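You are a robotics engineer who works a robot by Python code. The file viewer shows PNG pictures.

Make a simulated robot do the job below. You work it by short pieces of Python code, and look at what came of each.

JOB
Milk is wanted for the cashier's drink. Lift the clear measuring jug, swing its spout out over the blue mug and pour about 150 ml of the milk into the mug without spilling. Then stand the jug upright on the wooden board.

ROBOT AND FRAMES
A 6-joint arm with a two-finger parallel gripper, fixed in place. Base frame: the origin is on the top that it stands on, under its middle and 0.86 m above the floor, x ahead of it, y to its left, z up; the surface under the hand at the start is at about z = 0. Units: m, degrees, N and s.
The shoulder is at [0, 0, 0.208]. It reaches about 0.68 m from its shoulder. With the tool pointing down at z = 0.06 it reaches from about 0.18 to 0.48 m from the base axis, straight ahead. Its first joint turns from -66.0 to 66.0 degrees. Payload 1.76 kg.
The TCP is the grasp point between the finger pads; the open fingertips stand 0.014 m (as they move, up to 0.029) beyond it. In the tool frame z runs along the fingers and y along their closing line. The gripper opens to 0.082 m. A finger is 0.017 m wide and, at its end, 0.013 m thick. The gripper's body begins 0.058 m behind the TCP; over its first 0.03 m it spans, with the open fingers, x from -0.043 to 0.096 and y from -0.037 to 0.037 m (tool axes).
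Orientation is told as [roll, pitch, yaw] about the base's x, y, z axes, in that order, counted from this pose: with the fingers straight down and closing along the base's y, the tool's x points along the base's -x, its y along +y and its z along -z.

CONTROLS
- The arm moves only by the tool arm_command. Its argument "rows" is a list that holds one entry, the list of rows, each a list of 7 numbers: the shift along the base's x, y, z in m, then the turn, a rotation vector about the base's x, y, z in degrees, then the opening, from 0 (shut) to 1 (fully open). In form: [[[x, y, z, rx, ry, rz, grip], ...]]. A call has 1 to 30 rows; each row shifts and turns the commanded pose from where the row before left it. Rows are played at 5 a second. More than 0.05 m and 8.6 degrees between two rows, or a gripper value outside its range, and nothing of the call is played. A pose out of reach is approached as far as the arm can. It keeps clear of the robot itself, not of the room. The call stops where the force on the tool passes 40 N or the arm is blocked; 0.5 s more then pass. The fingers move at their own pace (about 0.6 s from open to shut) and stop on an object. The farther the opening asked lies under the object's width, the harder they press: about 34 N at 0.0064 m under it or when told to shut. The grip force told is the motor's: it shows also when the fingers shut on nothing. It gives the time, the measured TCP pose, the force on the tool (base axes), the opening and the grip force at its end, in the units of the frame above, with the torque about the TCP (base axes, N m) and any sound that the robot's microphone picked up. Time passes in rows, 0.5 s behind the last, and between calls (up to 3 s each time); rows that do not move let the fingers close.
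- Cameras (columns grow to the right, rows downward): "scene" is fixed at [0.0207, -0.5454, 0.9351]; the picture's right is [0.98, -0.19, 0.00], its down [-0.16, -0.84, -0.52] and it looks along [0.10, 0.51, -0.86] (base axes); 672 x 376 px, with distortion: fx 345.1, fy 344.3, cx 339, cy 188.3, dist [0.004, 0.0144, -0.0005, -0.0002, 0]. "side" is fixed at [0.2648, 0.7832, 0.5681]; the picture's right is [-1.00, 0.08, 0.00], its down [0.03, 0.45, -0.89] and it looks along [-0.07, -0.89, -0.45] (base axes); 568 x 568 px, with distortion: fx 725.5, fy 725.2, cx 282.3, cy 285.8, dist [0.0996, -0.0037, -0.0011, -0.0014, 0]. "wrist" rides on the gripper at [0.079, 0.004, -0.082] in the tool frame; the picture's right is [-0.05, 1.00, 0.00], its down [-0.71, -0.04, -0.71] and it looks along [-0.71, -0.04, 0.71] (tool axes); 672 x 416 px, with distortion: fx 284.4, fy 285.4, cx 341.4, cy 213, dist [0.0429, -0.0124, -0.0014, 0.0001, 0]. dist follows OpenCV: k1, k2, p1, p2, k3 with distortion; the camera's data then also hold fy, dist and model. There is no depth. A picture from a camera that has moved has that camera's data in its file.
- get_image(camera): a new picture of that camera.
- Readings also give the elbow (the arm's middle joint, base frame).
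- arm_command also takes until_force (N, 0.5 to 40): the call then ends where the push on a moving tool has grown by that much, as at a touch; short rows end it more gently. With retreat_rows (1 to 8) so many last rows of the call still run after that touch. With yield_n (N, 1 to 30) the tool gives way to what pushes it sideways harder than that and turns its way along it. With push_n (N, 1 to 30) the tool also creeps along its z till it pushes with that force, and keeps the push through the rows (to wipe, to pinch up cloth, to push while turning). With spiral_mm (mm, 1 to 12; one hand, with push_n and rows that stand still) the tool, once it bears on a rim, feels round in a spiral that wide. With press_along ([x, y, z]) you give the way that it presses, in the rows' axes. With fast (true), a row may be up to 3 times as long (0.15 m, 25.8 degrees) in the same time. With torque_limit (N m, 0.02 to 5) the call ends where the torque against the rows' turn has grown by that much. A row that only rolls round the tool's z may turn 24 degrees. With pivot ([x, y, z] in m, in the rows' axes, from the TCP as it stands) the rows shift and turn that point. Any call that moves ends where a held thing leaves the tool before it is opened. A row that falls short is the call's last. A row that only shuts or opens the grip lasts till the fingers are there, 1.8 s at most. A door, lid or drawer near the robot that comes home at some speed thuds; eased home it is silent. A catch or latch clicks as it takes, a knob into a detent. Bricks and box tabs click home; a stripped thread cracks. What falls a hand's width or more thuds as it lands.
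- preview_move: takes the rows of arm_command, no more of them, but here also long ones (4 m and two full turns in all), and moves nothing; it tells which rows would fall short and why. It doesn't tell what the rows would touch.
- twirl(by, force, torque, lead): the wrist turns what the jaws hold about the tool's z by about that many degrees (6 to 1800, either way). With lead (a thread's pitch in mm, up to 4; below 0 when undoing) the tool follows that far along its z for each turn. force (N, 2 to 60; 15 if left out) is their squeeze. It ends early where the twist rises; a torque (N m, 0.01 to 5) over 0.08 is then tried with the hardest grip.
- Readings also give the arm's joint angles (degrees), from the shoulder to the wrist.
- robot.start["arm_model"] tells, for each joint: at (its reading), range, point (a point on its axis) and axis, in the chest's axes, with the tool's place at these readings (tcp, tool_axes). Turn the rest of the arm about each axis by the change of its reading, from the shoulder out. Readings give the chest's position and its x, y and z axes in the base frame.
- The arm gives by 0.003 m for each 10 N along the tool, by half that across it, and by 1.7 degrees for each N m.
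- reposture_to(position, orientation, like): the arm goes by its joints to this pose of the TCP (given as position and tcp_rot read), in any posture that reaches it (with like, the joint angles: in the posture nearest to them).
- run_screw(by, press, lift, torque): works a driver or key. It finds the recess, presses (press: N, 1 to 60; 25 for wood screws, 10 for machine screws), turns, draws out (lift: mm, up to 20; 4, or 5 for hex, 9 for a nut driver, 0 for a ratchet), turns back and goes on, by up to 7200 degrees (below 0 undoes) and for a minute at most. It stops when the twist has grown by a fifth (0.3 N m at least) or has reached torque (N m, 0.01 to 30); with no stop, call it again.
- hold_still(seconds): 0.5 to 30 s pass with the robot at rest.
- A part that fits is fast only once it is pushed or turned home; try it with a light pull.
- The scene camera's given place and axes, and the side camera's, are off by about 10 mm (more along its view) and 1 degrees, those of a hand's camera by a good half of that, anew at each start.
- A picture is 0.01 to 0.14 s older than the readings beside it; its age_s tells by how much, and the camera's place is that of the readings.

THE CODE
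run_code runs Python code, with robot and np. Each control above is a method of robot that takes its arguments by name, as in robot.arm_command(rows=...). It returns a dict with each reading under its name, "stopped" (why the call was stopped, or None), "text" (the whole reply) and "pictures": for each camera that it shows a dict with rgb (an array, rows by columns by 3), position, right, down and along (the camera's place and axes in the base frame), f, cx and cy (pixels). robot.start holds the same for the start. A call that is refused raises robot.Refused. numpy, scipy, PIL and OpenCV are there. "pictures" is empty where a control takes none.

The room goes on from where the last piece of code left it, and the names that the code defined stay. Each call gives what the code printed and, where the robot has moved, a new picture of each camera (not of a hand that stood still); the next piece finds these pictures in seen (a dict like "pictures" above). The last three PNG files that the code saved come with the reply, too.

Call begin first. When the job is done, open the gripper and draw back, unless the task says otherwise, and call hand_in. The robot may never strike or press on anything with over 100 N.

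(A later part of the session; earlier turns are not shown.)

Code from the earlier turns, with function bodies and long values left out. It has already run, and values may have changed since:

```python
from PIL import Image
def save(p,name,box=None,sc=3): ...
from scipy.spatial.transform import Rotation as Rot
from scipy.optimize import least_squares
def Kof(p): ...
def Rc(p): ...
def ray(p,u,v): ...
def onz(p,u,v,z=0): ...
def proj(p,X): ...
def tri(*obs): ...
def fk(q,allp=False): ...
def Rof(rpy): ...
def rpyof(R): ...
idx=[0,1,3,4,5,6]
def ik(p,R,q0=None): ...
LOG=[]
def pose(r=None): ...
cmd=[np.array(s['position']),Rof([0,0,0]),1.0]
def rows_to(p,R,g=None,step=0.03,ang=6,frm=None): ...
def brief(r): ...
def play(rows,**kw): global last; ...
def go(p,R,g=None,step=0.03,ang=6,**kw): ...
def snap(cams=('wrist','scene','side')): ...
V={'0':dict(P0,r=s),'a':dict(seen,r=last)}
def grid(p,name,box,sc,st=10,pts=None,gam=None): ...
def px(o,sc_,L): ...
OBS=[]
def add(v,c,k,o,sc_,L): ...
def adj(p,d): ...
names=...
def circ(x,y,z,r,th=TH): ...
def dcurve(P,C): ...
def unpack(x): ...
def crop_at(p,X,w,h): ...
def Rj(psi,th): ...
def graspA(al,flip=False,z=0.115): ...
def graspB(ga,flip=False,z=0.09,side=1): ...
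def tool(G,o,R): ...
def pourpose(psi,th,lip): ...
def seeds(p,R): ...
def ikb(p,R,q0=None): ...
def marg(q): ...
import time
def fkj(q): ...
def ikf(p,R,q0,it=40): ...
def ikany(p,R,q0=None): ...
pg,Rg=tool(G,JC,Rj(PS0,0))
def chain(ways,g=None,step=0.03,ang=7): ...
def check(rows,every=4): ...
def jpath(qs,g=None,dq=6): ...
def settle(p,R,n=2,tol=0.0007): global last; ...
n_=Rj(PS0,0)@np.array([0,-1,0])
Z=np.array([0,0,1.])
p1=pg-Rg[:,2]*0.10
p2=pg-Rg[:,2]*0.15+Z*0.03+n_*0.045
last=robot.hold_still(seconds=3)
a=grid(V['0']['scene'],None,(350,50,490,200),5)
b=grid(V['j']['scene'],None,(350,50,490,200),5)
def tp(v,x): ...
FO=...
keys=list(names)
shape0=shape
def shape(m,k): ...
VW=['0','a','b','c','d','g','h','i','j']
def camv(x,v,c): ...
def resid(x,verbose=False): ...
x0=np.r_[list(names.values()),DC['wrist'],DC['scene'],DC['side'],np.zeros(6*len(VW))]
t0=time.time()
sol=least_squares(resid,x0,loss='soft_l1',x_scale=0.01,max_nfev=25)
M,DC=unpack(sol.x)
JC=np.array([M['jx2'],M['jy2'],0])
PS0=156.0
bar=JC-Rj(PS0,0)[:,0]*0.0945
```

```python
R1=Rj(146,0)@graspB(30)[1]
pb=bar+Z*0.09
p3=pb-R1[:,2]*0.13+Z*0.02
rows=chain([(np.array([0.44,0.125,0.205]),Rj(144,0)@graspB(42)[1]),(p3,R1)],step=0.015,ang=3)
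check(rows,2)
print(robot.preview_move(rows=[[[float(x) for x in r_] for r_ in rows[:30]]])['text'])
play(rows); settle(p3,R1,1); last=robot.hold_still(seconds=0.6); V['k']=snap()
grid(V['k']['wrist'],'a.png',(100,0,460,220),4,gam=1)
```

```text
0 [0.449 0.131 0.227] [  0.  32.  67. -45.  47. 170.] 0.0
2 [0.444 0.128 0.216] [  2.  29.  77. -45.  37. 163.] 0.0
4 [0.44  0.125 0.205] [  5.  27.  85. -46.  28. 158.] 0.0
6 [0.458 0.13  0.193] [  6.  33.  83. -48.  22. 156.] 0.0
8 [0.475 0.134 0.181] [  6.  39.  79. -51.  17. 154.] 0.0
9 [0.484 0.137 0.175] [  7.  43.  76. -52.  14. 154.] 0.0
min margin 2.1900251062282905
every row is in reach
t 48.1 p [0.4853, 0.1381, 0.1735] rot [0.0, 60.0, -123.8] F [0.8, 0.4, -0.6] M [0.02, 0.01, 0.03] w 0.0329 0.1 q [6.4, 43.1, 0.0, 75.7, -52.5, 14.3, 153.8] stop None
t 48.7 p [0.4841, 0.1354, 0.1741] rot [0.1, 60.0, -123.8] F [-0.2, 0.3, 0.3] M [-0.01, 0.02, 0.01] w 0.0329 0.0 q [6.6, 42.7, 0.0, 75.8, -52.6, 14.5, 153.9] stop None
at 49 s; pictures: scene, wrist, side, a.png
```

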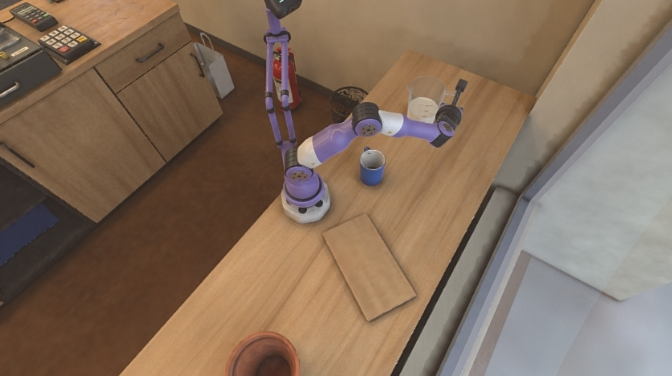

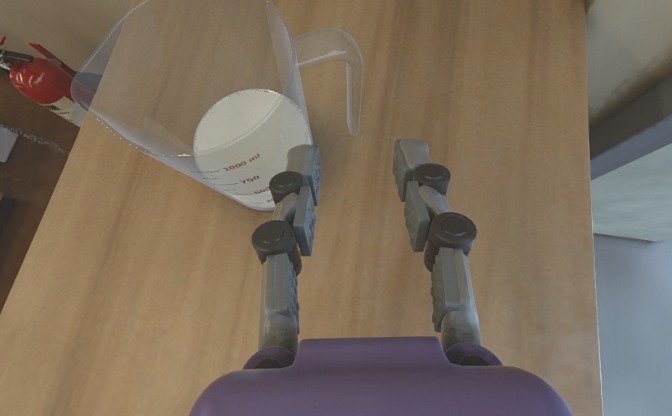

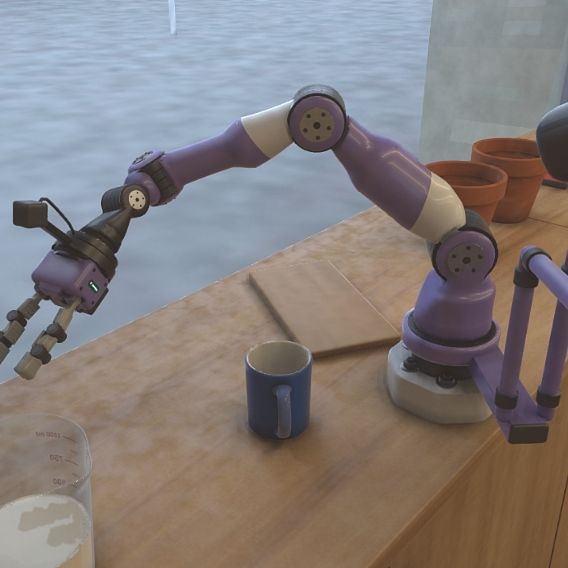

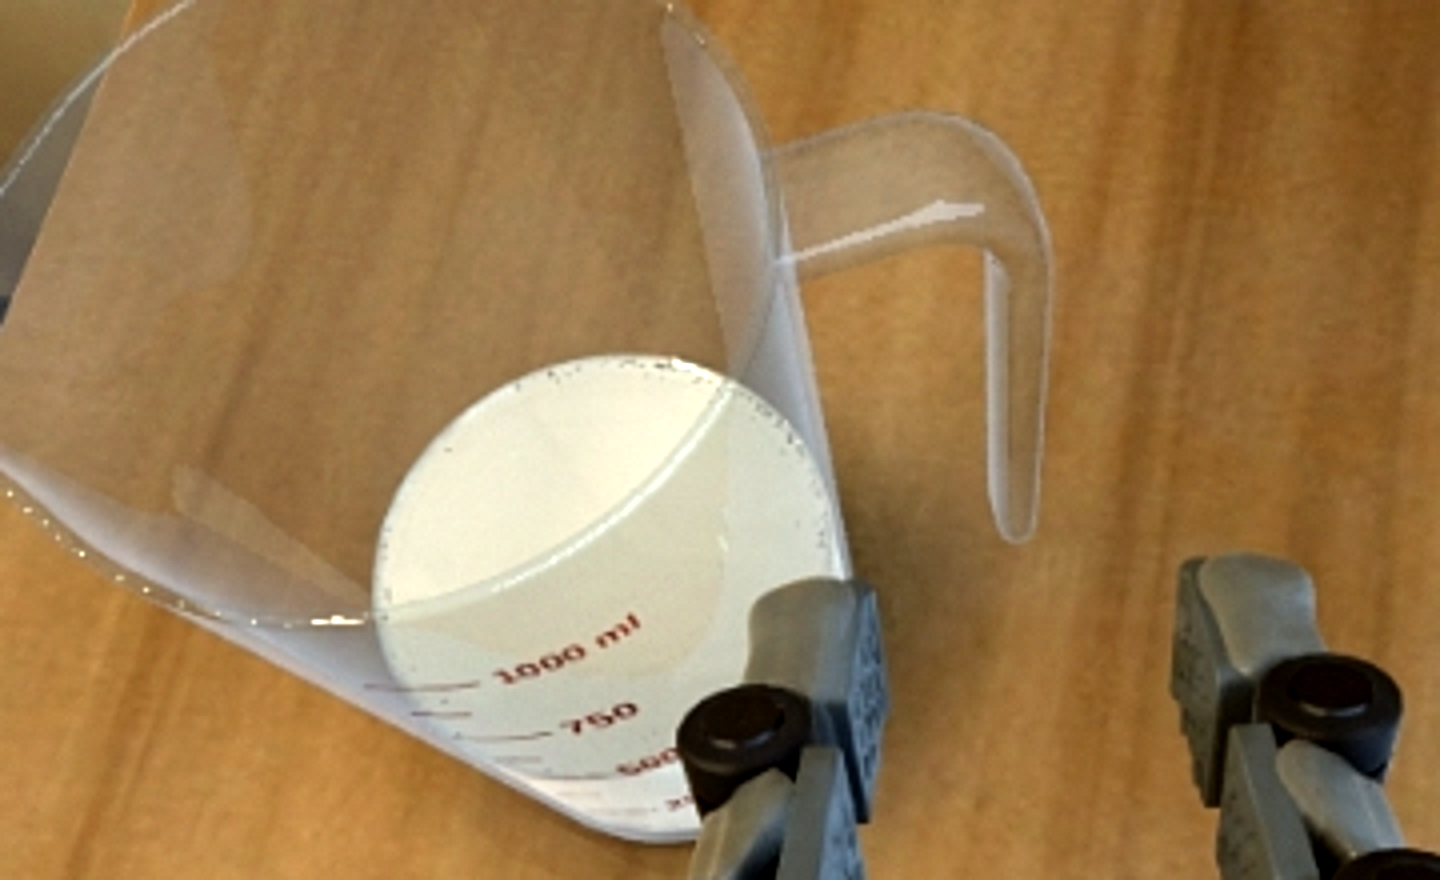

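```python
HZ=0.130; HR=0.0945; HW=0.010; HT=0.0045
def wire(milk=None):
    th=np.linspace(0,2*np.pi,120)
    bump=0.0125*np.exp(-(((th+np.pi)%(2*np.pi)-np.pi)/0.33)**2)
    rim=np.c_[(M['rt']+bump)*np.cos(th),(M['rt']+bump)*np.sin(th),np.full(120,M['zt'])]
    base=circ(0,0,0.002,M['rb'],th)
    cl=[(r,HZ,0,1) for r in np.linspace(0.058,HR-0.014,12)]+[(HR-0.014+0.014*np.sin(a),HZ-0.014+0.014*np.cos(a),np.sin(a),np.cos(a)) for a in np.linspace(0,np.pi/2,10)]+[(HR,z,1,0) for z in np.linspace(HZ-0.014,0.028,30)]
    H=np.array([[-(r+nr*t),y,z+nz*t] for r,z,nr,nz in cl for t in(-HT,HT) for y in(-HW+.002,HW-.002)])
    return np.r_[rim,base],H
def over(p,o,R,name,box,sc,extra=None,gam=1):
    B,H=wire(); pts=[(proj(p,o+B@R.T),(255,0,0)),(proj(p,o+H@R.T),(0,0,255))]
    if extra is not None: pts.append((proj(p,extra),(0,255,0)))
    return grid(p,name,box,sc,pts=pts,gam=gam)
def cam(v,c): return adj((V[v] if isinstance(v,str) else v)[c],DC[c])
o0=np.array([M['jx'],M['jy'],0]); Rj0=Rj(np.degrees(M['phi'])+180,0)
over(cam('k','wrist'),JC,Rj(156,0),'a.png',(60,0,420,220),4)
over(cam('h','wrist'),o0,Rj0,'b.png',(60,0,420,200),4)
over(cam('b','wrist'),o0,Rj0,'c.png',(265,90,465,275),6);
```

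```text
at 49 s; pictures: a.png, b.png, c.png
```

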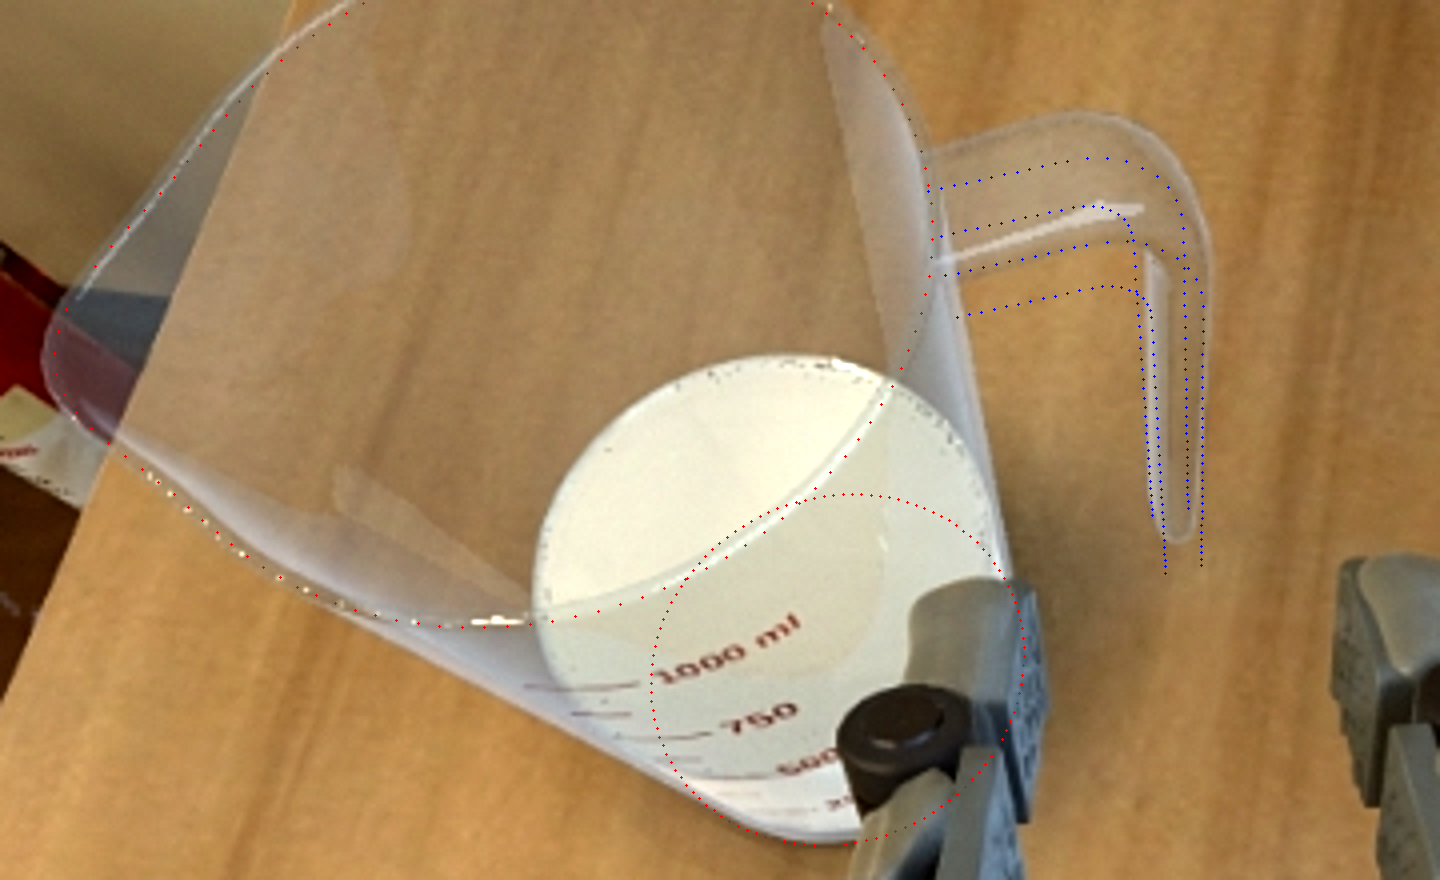

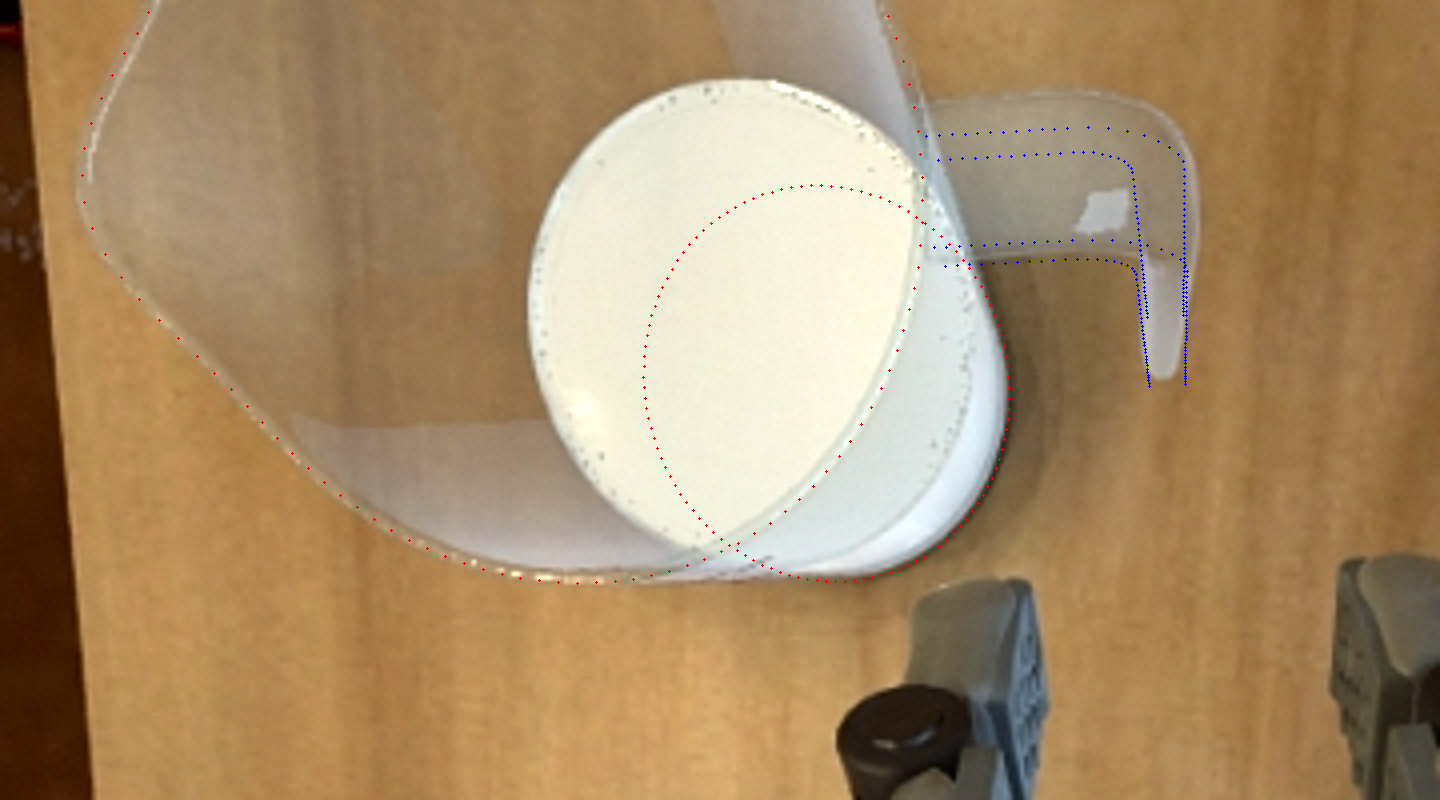

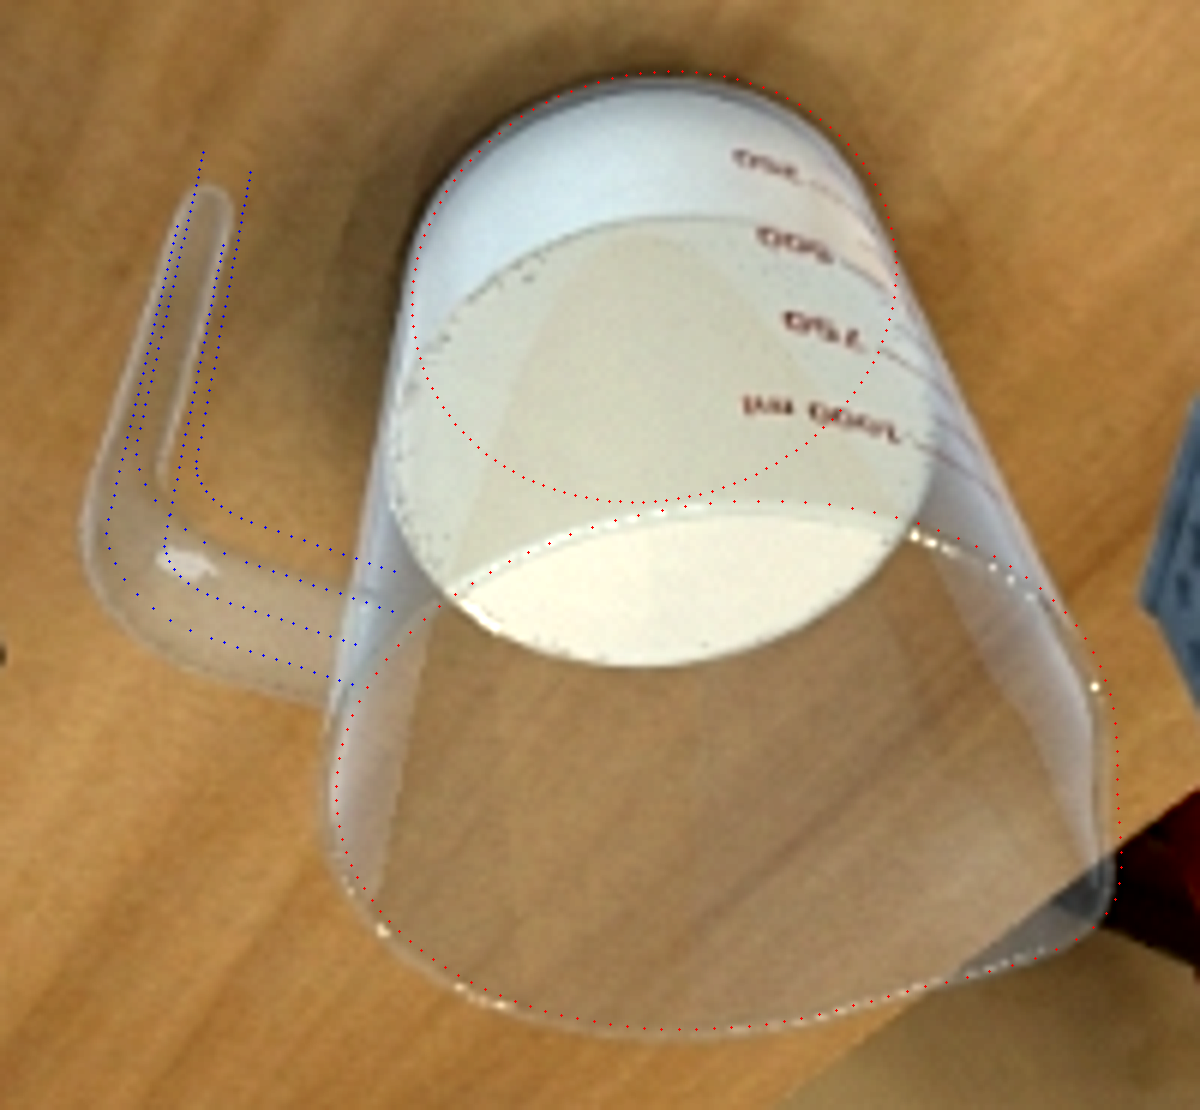

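```python
HZ=0.135; HR=0.0955; HT=0.004
def boxpts(x,y,z,n=6): return np.array([[a,b,c] for a in np.linspace(*x,n) for b in np.linspace(*y,n) for c in np.linspace(*z,n)])
def hand(w):
    f=boxpts((-.0105,.0105),(w/2,w/2+.016),(-.03,.029)); f2=boxpts((-.009,.009),(.012,.03),(-.06,-.03))
    return dict(fi=np.r_[f*[1,-1,1],f2*[1,-1,1]],fo=np.r_[f,f2],body=boxpts((-.024,.024),(-.034,.034),(-.13,-.06)),box=boxpts((-.045,-.02),(-.017,.017),(-.1,-.058)),cam=boxpts((.06,.10),(-.02,.025),(-.12,-.062)))
def clear(p,R,o,Rjug,w):
    B,H=wire(); out={}
    for k,X in hand(w).items():
        Y=(p+X@R.T-o)@Rjug; r=np.hypot(Y[:,0],Y[:,1]); zc=np.clip(Y[:,2],0,M['zt']); rr=M['rb']+(M['rt']-M['rb'])*zc/M['zt']+0.001
        d=np.hypot(np.maximum(r-rr,0),Y[:,2]-zc)
        dh=np.linalg.norm(Y[:,None]-H[None],axis=2).min()
        out[k]=(round(d.min()*1000),round(dh*1000))
    return out
PS0=157.; bar=JC-Rj(PS0,0)[:,0]*HR
R1=Rj(147,0)@graspB(30)[1]; pgr=bar+Z*0.09-R1[:,2]*0.014
for b in (0.09,0.06,0.03,0.015,0): print(b,clear(pgr-R1[:,2]*b,R1,JC,Rj(PS0,0),0.026))
rows=chain([(pgr-R1[:,2]*0.06,R1),(pgr,R1)],g=0.32,step=0.012); check(rows,3)
print(robot.preview_move(rows=[[[float(x) for x in r_] for r_ in rows[:30]]])['text'])
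go(pgr-R1[:,2]*0.04,R1,g=0.32,step=0.01,until_force=4); settle(pgr-R1[:,2]*0.04,R1,1); last=robot.hold_still(seconds=0.6); V['l']=snap()
over(cam('l','wrist'),JC,Rj(PS0,0),'a.png',(160,0,520,260),4);
```

```text
0.09 {'fi': (19, 46), 'fo': (56, 53), 'body': (83, 128), 'box': (95, 138), 'cam': (102, 132)}
0.06 {'fi': (9, 22), 'fo': (50, 28), 'body': (56, 98), 'box': (73, 111), 'cam': (78, 103)}
0.03 {'fi': (7, 11), 'fo': (49, 8), 'body': (31, 68), 'box': (54, 86), 'cam': (57, 75)}
0.015 {'fi': (7, 8), 'fo': (49, 8), 'body': (20, 53), 'box': (45, 75), 'cam': (48, 61)}
0 {'fi': (7, 8), 'fo': (49, 8), 'body': (10, 39), 'box': (37, 64), 'cam': (39, 47)}
0 [0.489 0.143 0.167] [  5.  45.  74. -52.  14. 154.] 0.0
3 [0.504 0.164 0.143] [  2.  52.  68. -49.  12. 154.] 0.0
6 [0.52  0.186 0.121] [ -1.  59.  59. -47.  12. 157.] 0.0
9 [0.537 0.212 0.103] [ -4.  69.  45. -45.  15. 161.] 0.0
10 [0.542 0.221 0.097] [ -5.  73.  38. -45.  16. 163.] 0.0
min margin 8.689027502321665
every row is in reach
t 53.2 p [0.5215, 0.1904, 0.1174] rot [0.0, 59.9, -123.1] F [-0.2, 0.2, -0.9] M [0.0, 0.02, 0.02] w 0.0267 0.1 q [-1.6, 60.3, 0.0, 57.0, -46.9, 12.7, 157.3] stop None
t 53.7 p [0.5238, 0.1915, 0.1166] rot [-0.1, 59.8, -123.1] F [-0.7, 0.1, -0.5] M [-0.01, 0.07, -0.03] w 0.0267 0.3 q [-1.8, 61.3, 0.0, 55.3, -46.8, 13.2, 157.8] stop None
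at 54 s; pictures: scene, wrist, side, a.png
```

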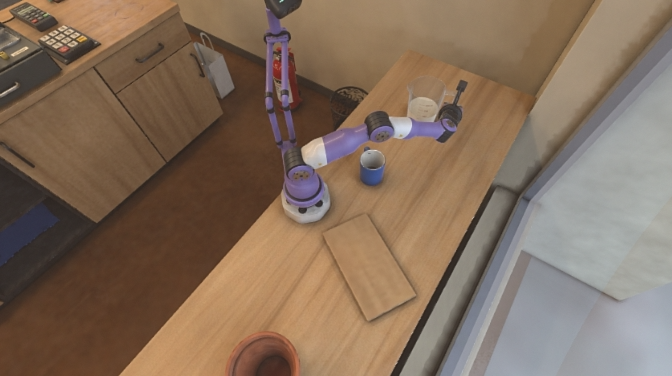

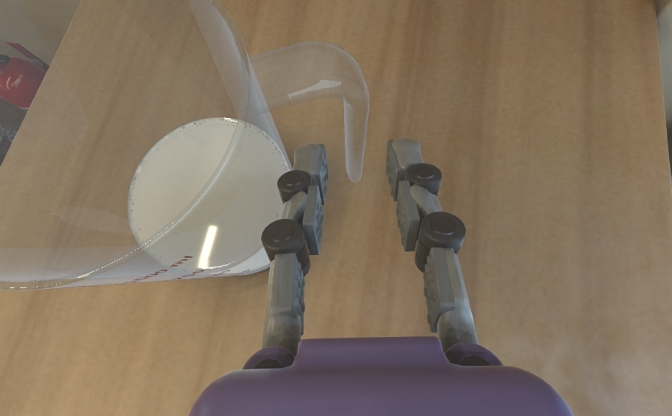

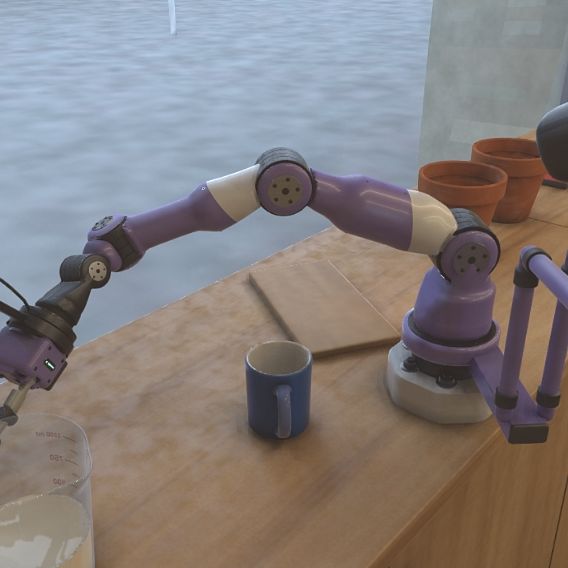

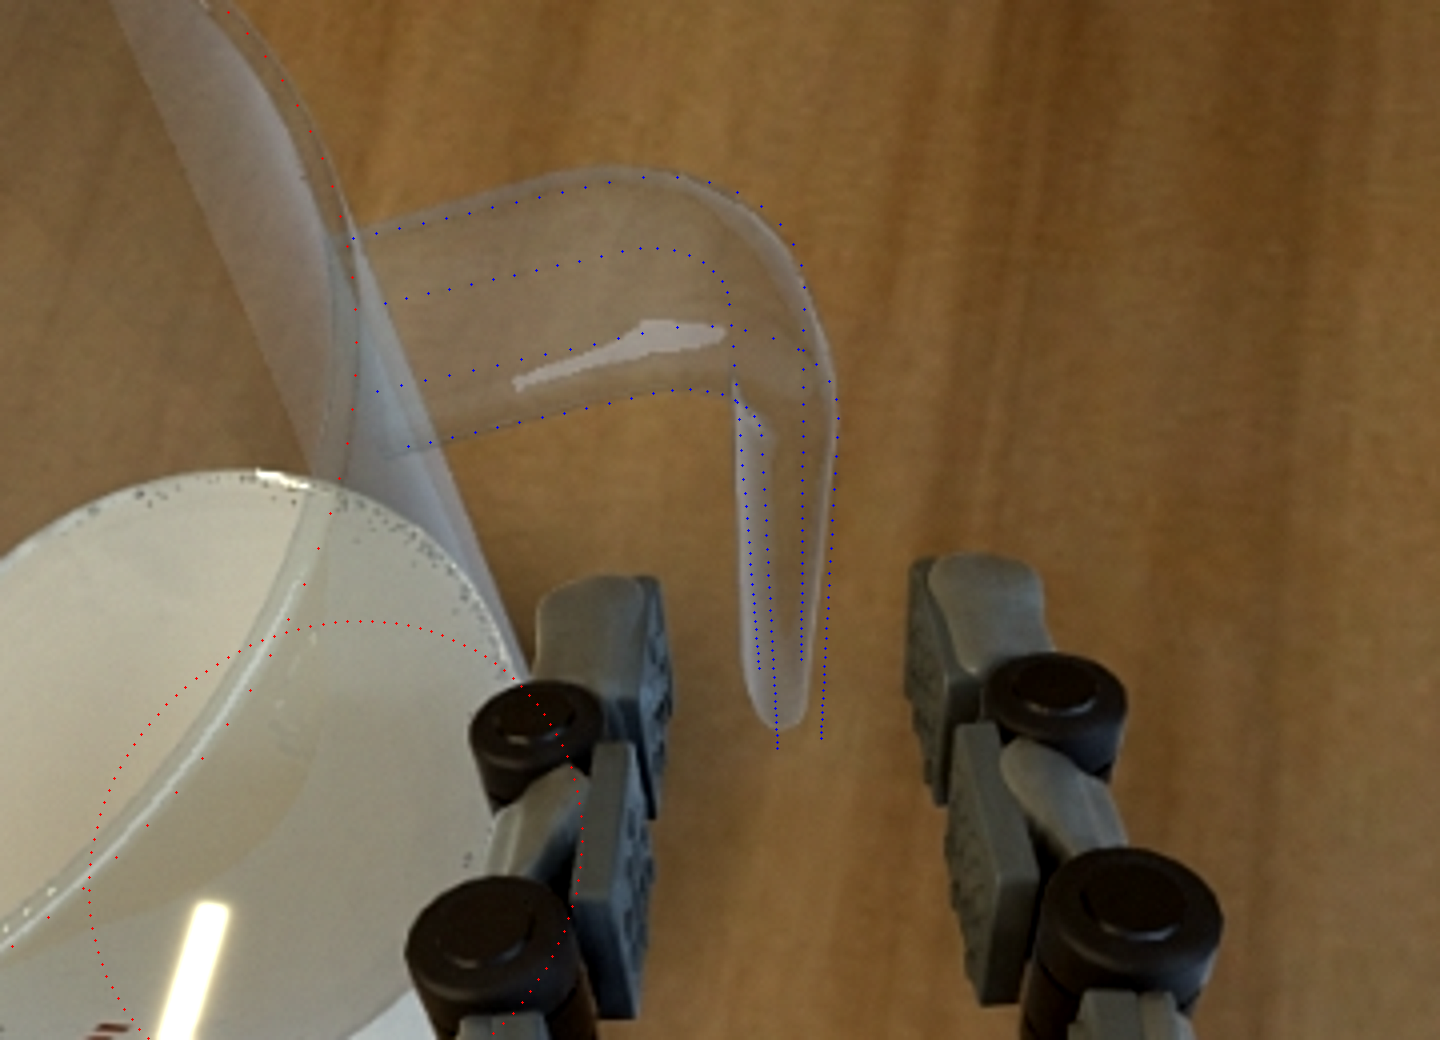

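```python
pgr2=pgr+Rj(PS0,0)[:,0]*0.001
r=go(pgr2,R1,step=0.008,until_force=4)
if not r['stopped']:
    settle(pgr2,R1,1)
    V['m0']=snap(('wrist',))
    play([[0,0,0,0,0,0,g] for g in (0.27,0.22,0.18,0.14,0.10,0.06,0.02,0,0,0)])
    last=robot.hold_still(seconds=1.5); print(last['text']); V['m']=snap()
    over(cam('m','wrist'),JC,Rj(PS0,0),'a.png',(160,20,520,300),4);
    over(cam('m0','wrist'),JC,Rj(PS0,0),'b.png',(160,20,520,300),4);
```

```text
t 56.4 p [0.5419, 0.2224, 0.0971] rot [0.1, 59.9, -123.2] F [-0.7, 0.2, 0.2] M [0.01, -0.01, -0.02] w 0.0267 0.0 q [-5.7, 72.6, 0.0, 37.7, -44.7, 16.5, 163.6] stop None
t 57.0 p [0.5424, 0.2213, 0.0979] rot [-0.5, 60.3, -123.0] F [0.0, 0.0, -0.6] M [-0.01, -0.02, 0.01] w 0.0267 0.0 q [-5.2, 73.3, 0.0, 36.7, -45.8, 16.4, 163.8] stop None
t 65.4 p [0.5399, 0.2203, 0.0969] rot [-1.5, 60.3, -123.6] F [-0.7, -2.5, 1.0] M [0.11, 0.29, 0.27] w 0.0107 29.8 q [-5.0, 73.4, 0.0, 36.5, -46.4, 16.7, 164.4] stop None
clock: 66.9
position: [0.5399, 0.2203, 0.0969]
tcp_rot: [-1.5, 60.3, -123.6]
contact_force: [-1.2, -2.6, 0.8]
mean force: [-0.45, -2.07, 1.1]
moment: [0.09, 0.25, 0.26]
gripper_width: 0.0107
gripper_force: 29.8
joint angles: [-5.0, 73.4, 0.0, 36.5, -46.4, 16.7, 164.3]
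elbow: [0.2267, 0.0188, 0.2511]
chest position: [0.0004, 0.0002, 0.2092]
chest axes: [[1.0, 0.0, 0.0], [0.0, 1.0, 0.0], [0.0, 0.0, 1.0]]
at 67 s; pictures: scene, wrist, side, a.png, b.png
```

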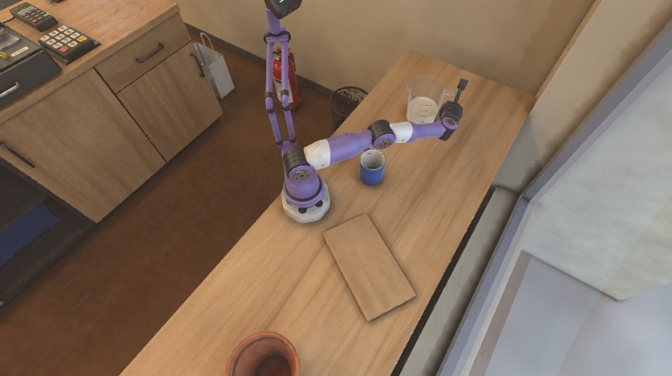

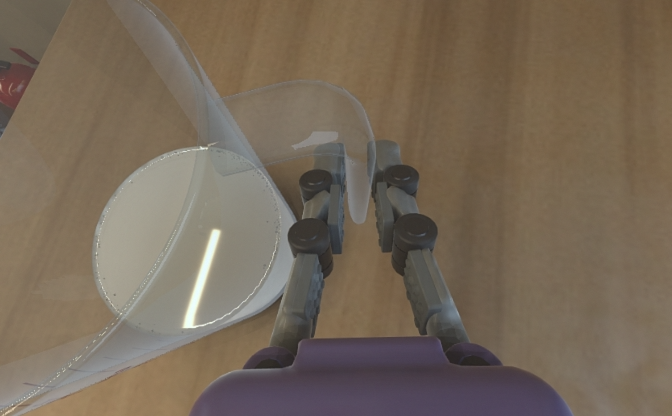

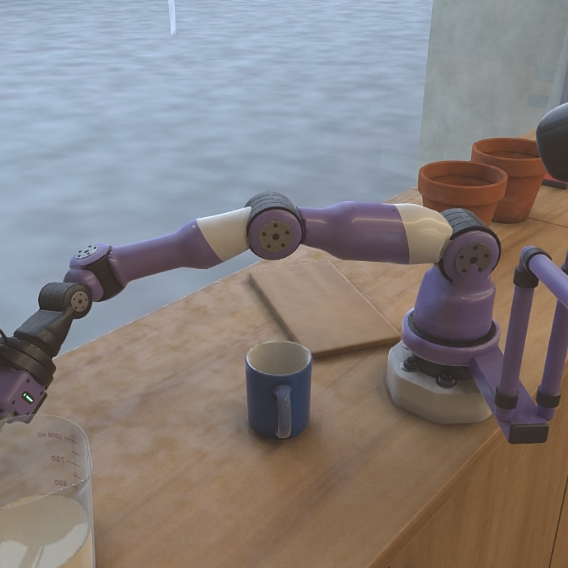

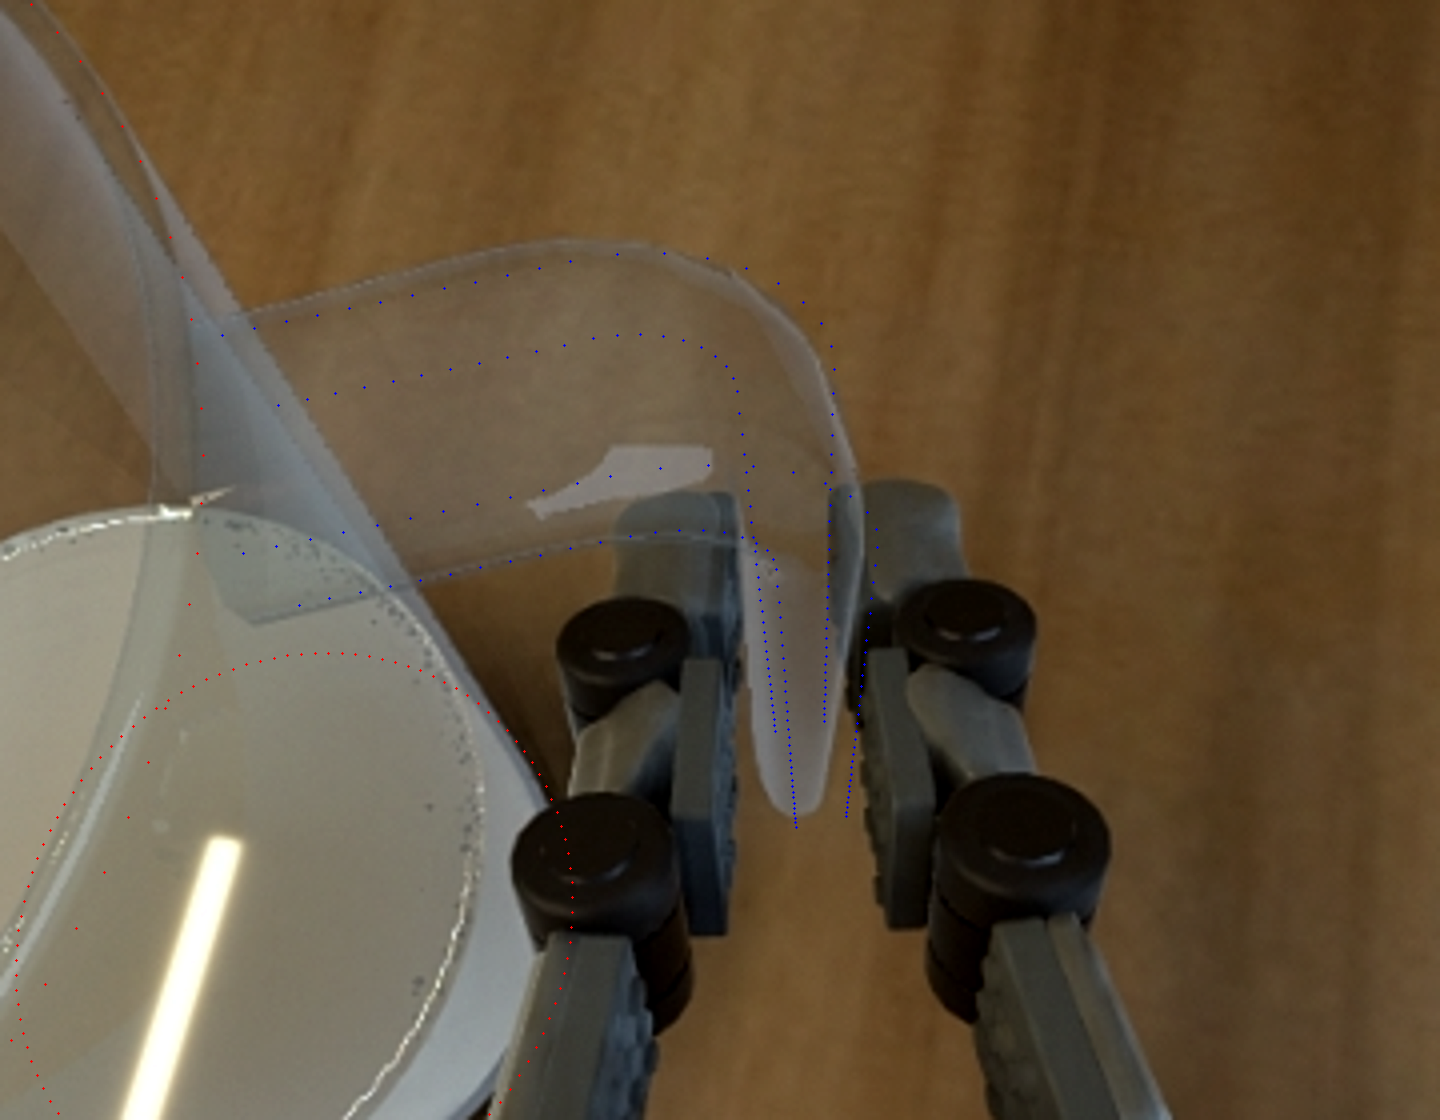

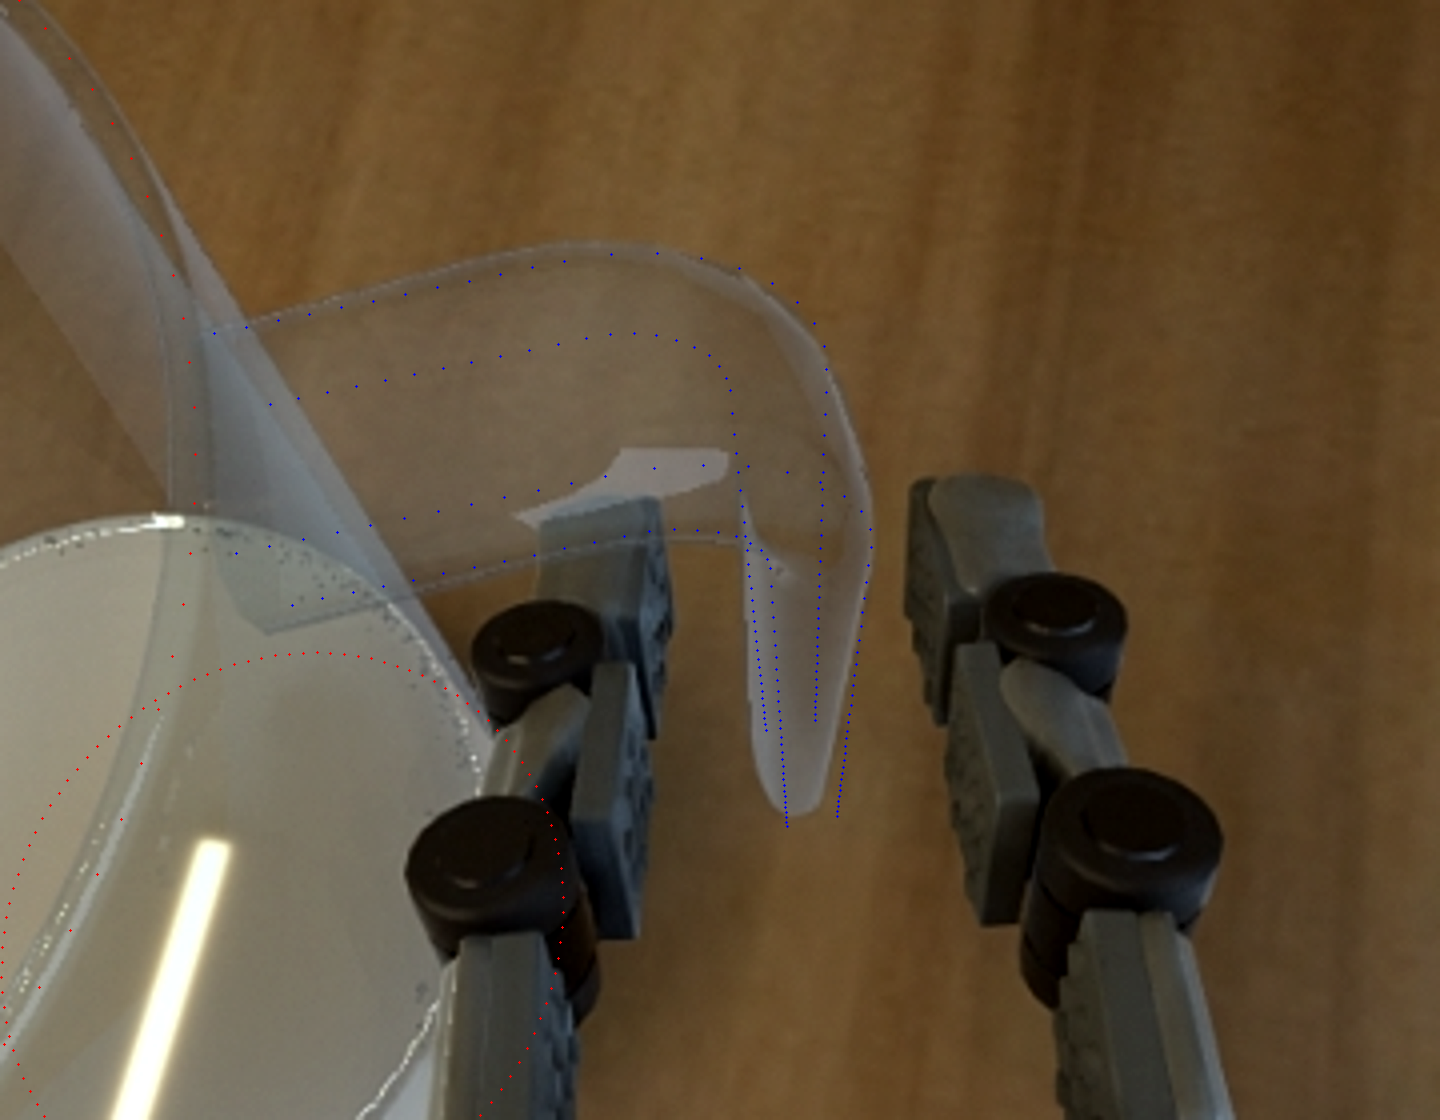

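```python
def smooth(p,R,T,g=None):
    n=int(round(T*5)); p0,Rr,g0=cmd; g=g0 if g is None else g
    u=np.linspace(0,1,n+1); w=np.diff(u*u*(3-2*u))
    d=np.array(p)-p0; rv=Rot.from_matrix(R@Rr.T).as_rotvec(degrees=True)
    return [[*(d*k),*(rv*k),g] for k in w]
play(smooth(cmd[0]+np.array([-0.028,-0.028,0.002]),R1,4))
last=robot.hold_still(seconds=2); print(last['text']); V['n']=snap()
```

```text
t 71.1 p [0.5139, 0.1921, 0.0983] rot [-0.8, 60.6, -123.8] F [1.8, 0.8, 0.6] M [0.27, 0.07, -0.22] w 0.01 25.9 q [-1.7, 60.8, 0.0, 61.8, -46.5, 8.4, 153.8] stop None
clock: 73.1
position: [0.5139, 0.1921, 0.0983]
tcp_rot: [-0.8, 60.6, -123.7]
contact_force: [0.9, 0.7, 0.6]
mean force: [1.56, 0.69, 0.56]
moment: [0.31, 0.09, -0.22]
gripper_width: 0.01
gripper_force: 26.5
joint angles: [-1.7, 60.8, 0.0, 61.7, -46.5, 8.5, 153.9]
elbow: [0.212, 0.0065, 0.2979]
chest position: [0.0004, 0.0002, 0.2092]
chest axes: [[1.0, 0.0, 0.0], [0.0, 1.0, 0.0], [0.0, 0.0, 1.0]]
at 73 s; pictures: scene, wrist, side
```

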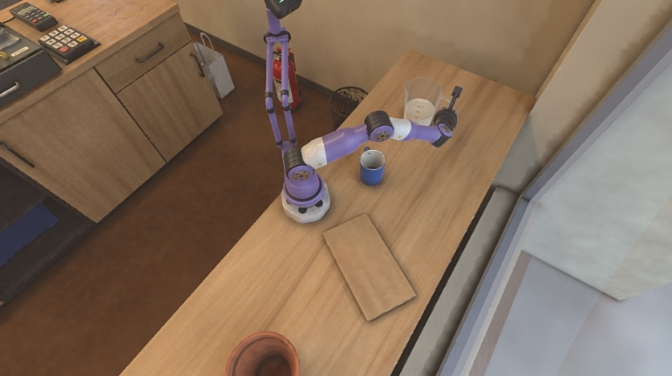

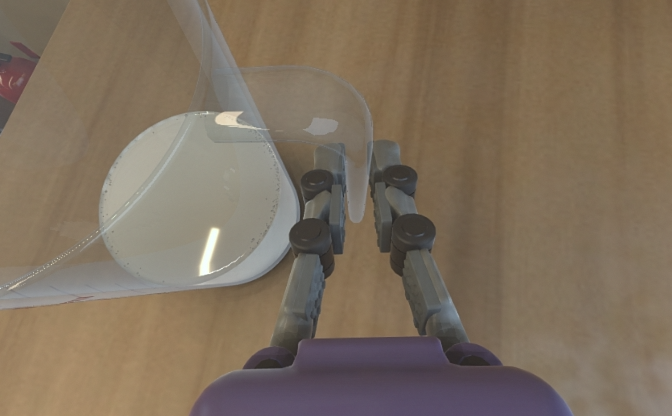

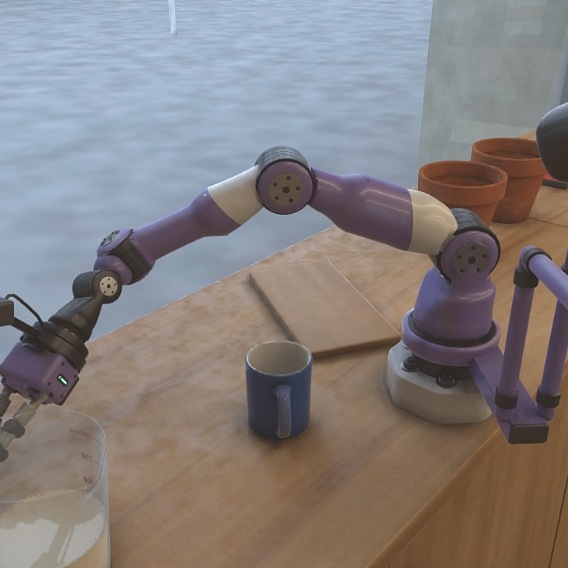

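```python
play(smooth(cmd[0]+np.array([-0.045,-0.025,0.0]),R1,4))
last=robot.hold_still(seconds=1); print(last['mean force'],last['moment'])
for i in range(3):
    play(smooth(cmd[0]+Z*0.004,R1,1)); last=robot.hold_still(seconds=1.5); print(last['mean force'],last['moment'],last['gripper_width'],last['gripper_force'])
V['o']=snap()
grid(V['o']['side'],'a.png',(0,330,240,568),4,gam=1);
```

```text
t 77.5 p [0.4689, 0.1672, 0.0992] rot [-1.1, 60.2, -124.0] F [2.2, 1.3, 0.9] M [0.18, 0.19, -0.27] w 0.01 26.7 q [2.0, 49.6, 0.0, 84.4, -48.4, 2.8, 143.9] stop None
[1.16, 0.84, 0.66] [0.24, 0.23, -0.21]
t 79.6 p [0.4686, 0.1679, 0.1012] rot [0.2, 60.1, -122.5] F [-0.4, 0.9, -3.0] M [-0.01, -0.04, -0.05] w 0.01 25.9 q [1.9, 49.0, 0.0, 84.4, -48.2, 3.2, 143.7] stop None
[-0.61, 0.74, -3.38] [-0.03, -0.01, -0.05] 0.01 25.8
t 82.4 p [0.4688, 0.1668, 0.105] rot [1.4, 60.0, -121.4] F [0.3, 0.5, -4.5] M [-0.3, -0.28, -0.01] w 0.01 26.1 q [1.9, 48.3, 0.0, 84.5, -47.9, 3.5, 143.6] stop None
[-0.42, 0.01, -5.21] [-0.28, -0.3, -0.02] 0.01 26.8
t 85.1 p [0.4692, 0.1677, 0.1111] rot [1.0, 60.2, -121.8] F [-0.3, 0.4, -5.6] M [-0.33, -0.35, 0.02] w 0.01 26.4 q [2.0, 47.6, 0.0, 84.5, -48.3, 4.1, 144.3] stop None
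[-0.17, -0.04, -5.64] [-0.4, -0.34, 0.02] 0.01 26.3
at 87 s; pictures: scene, wrist, side, a.png
```

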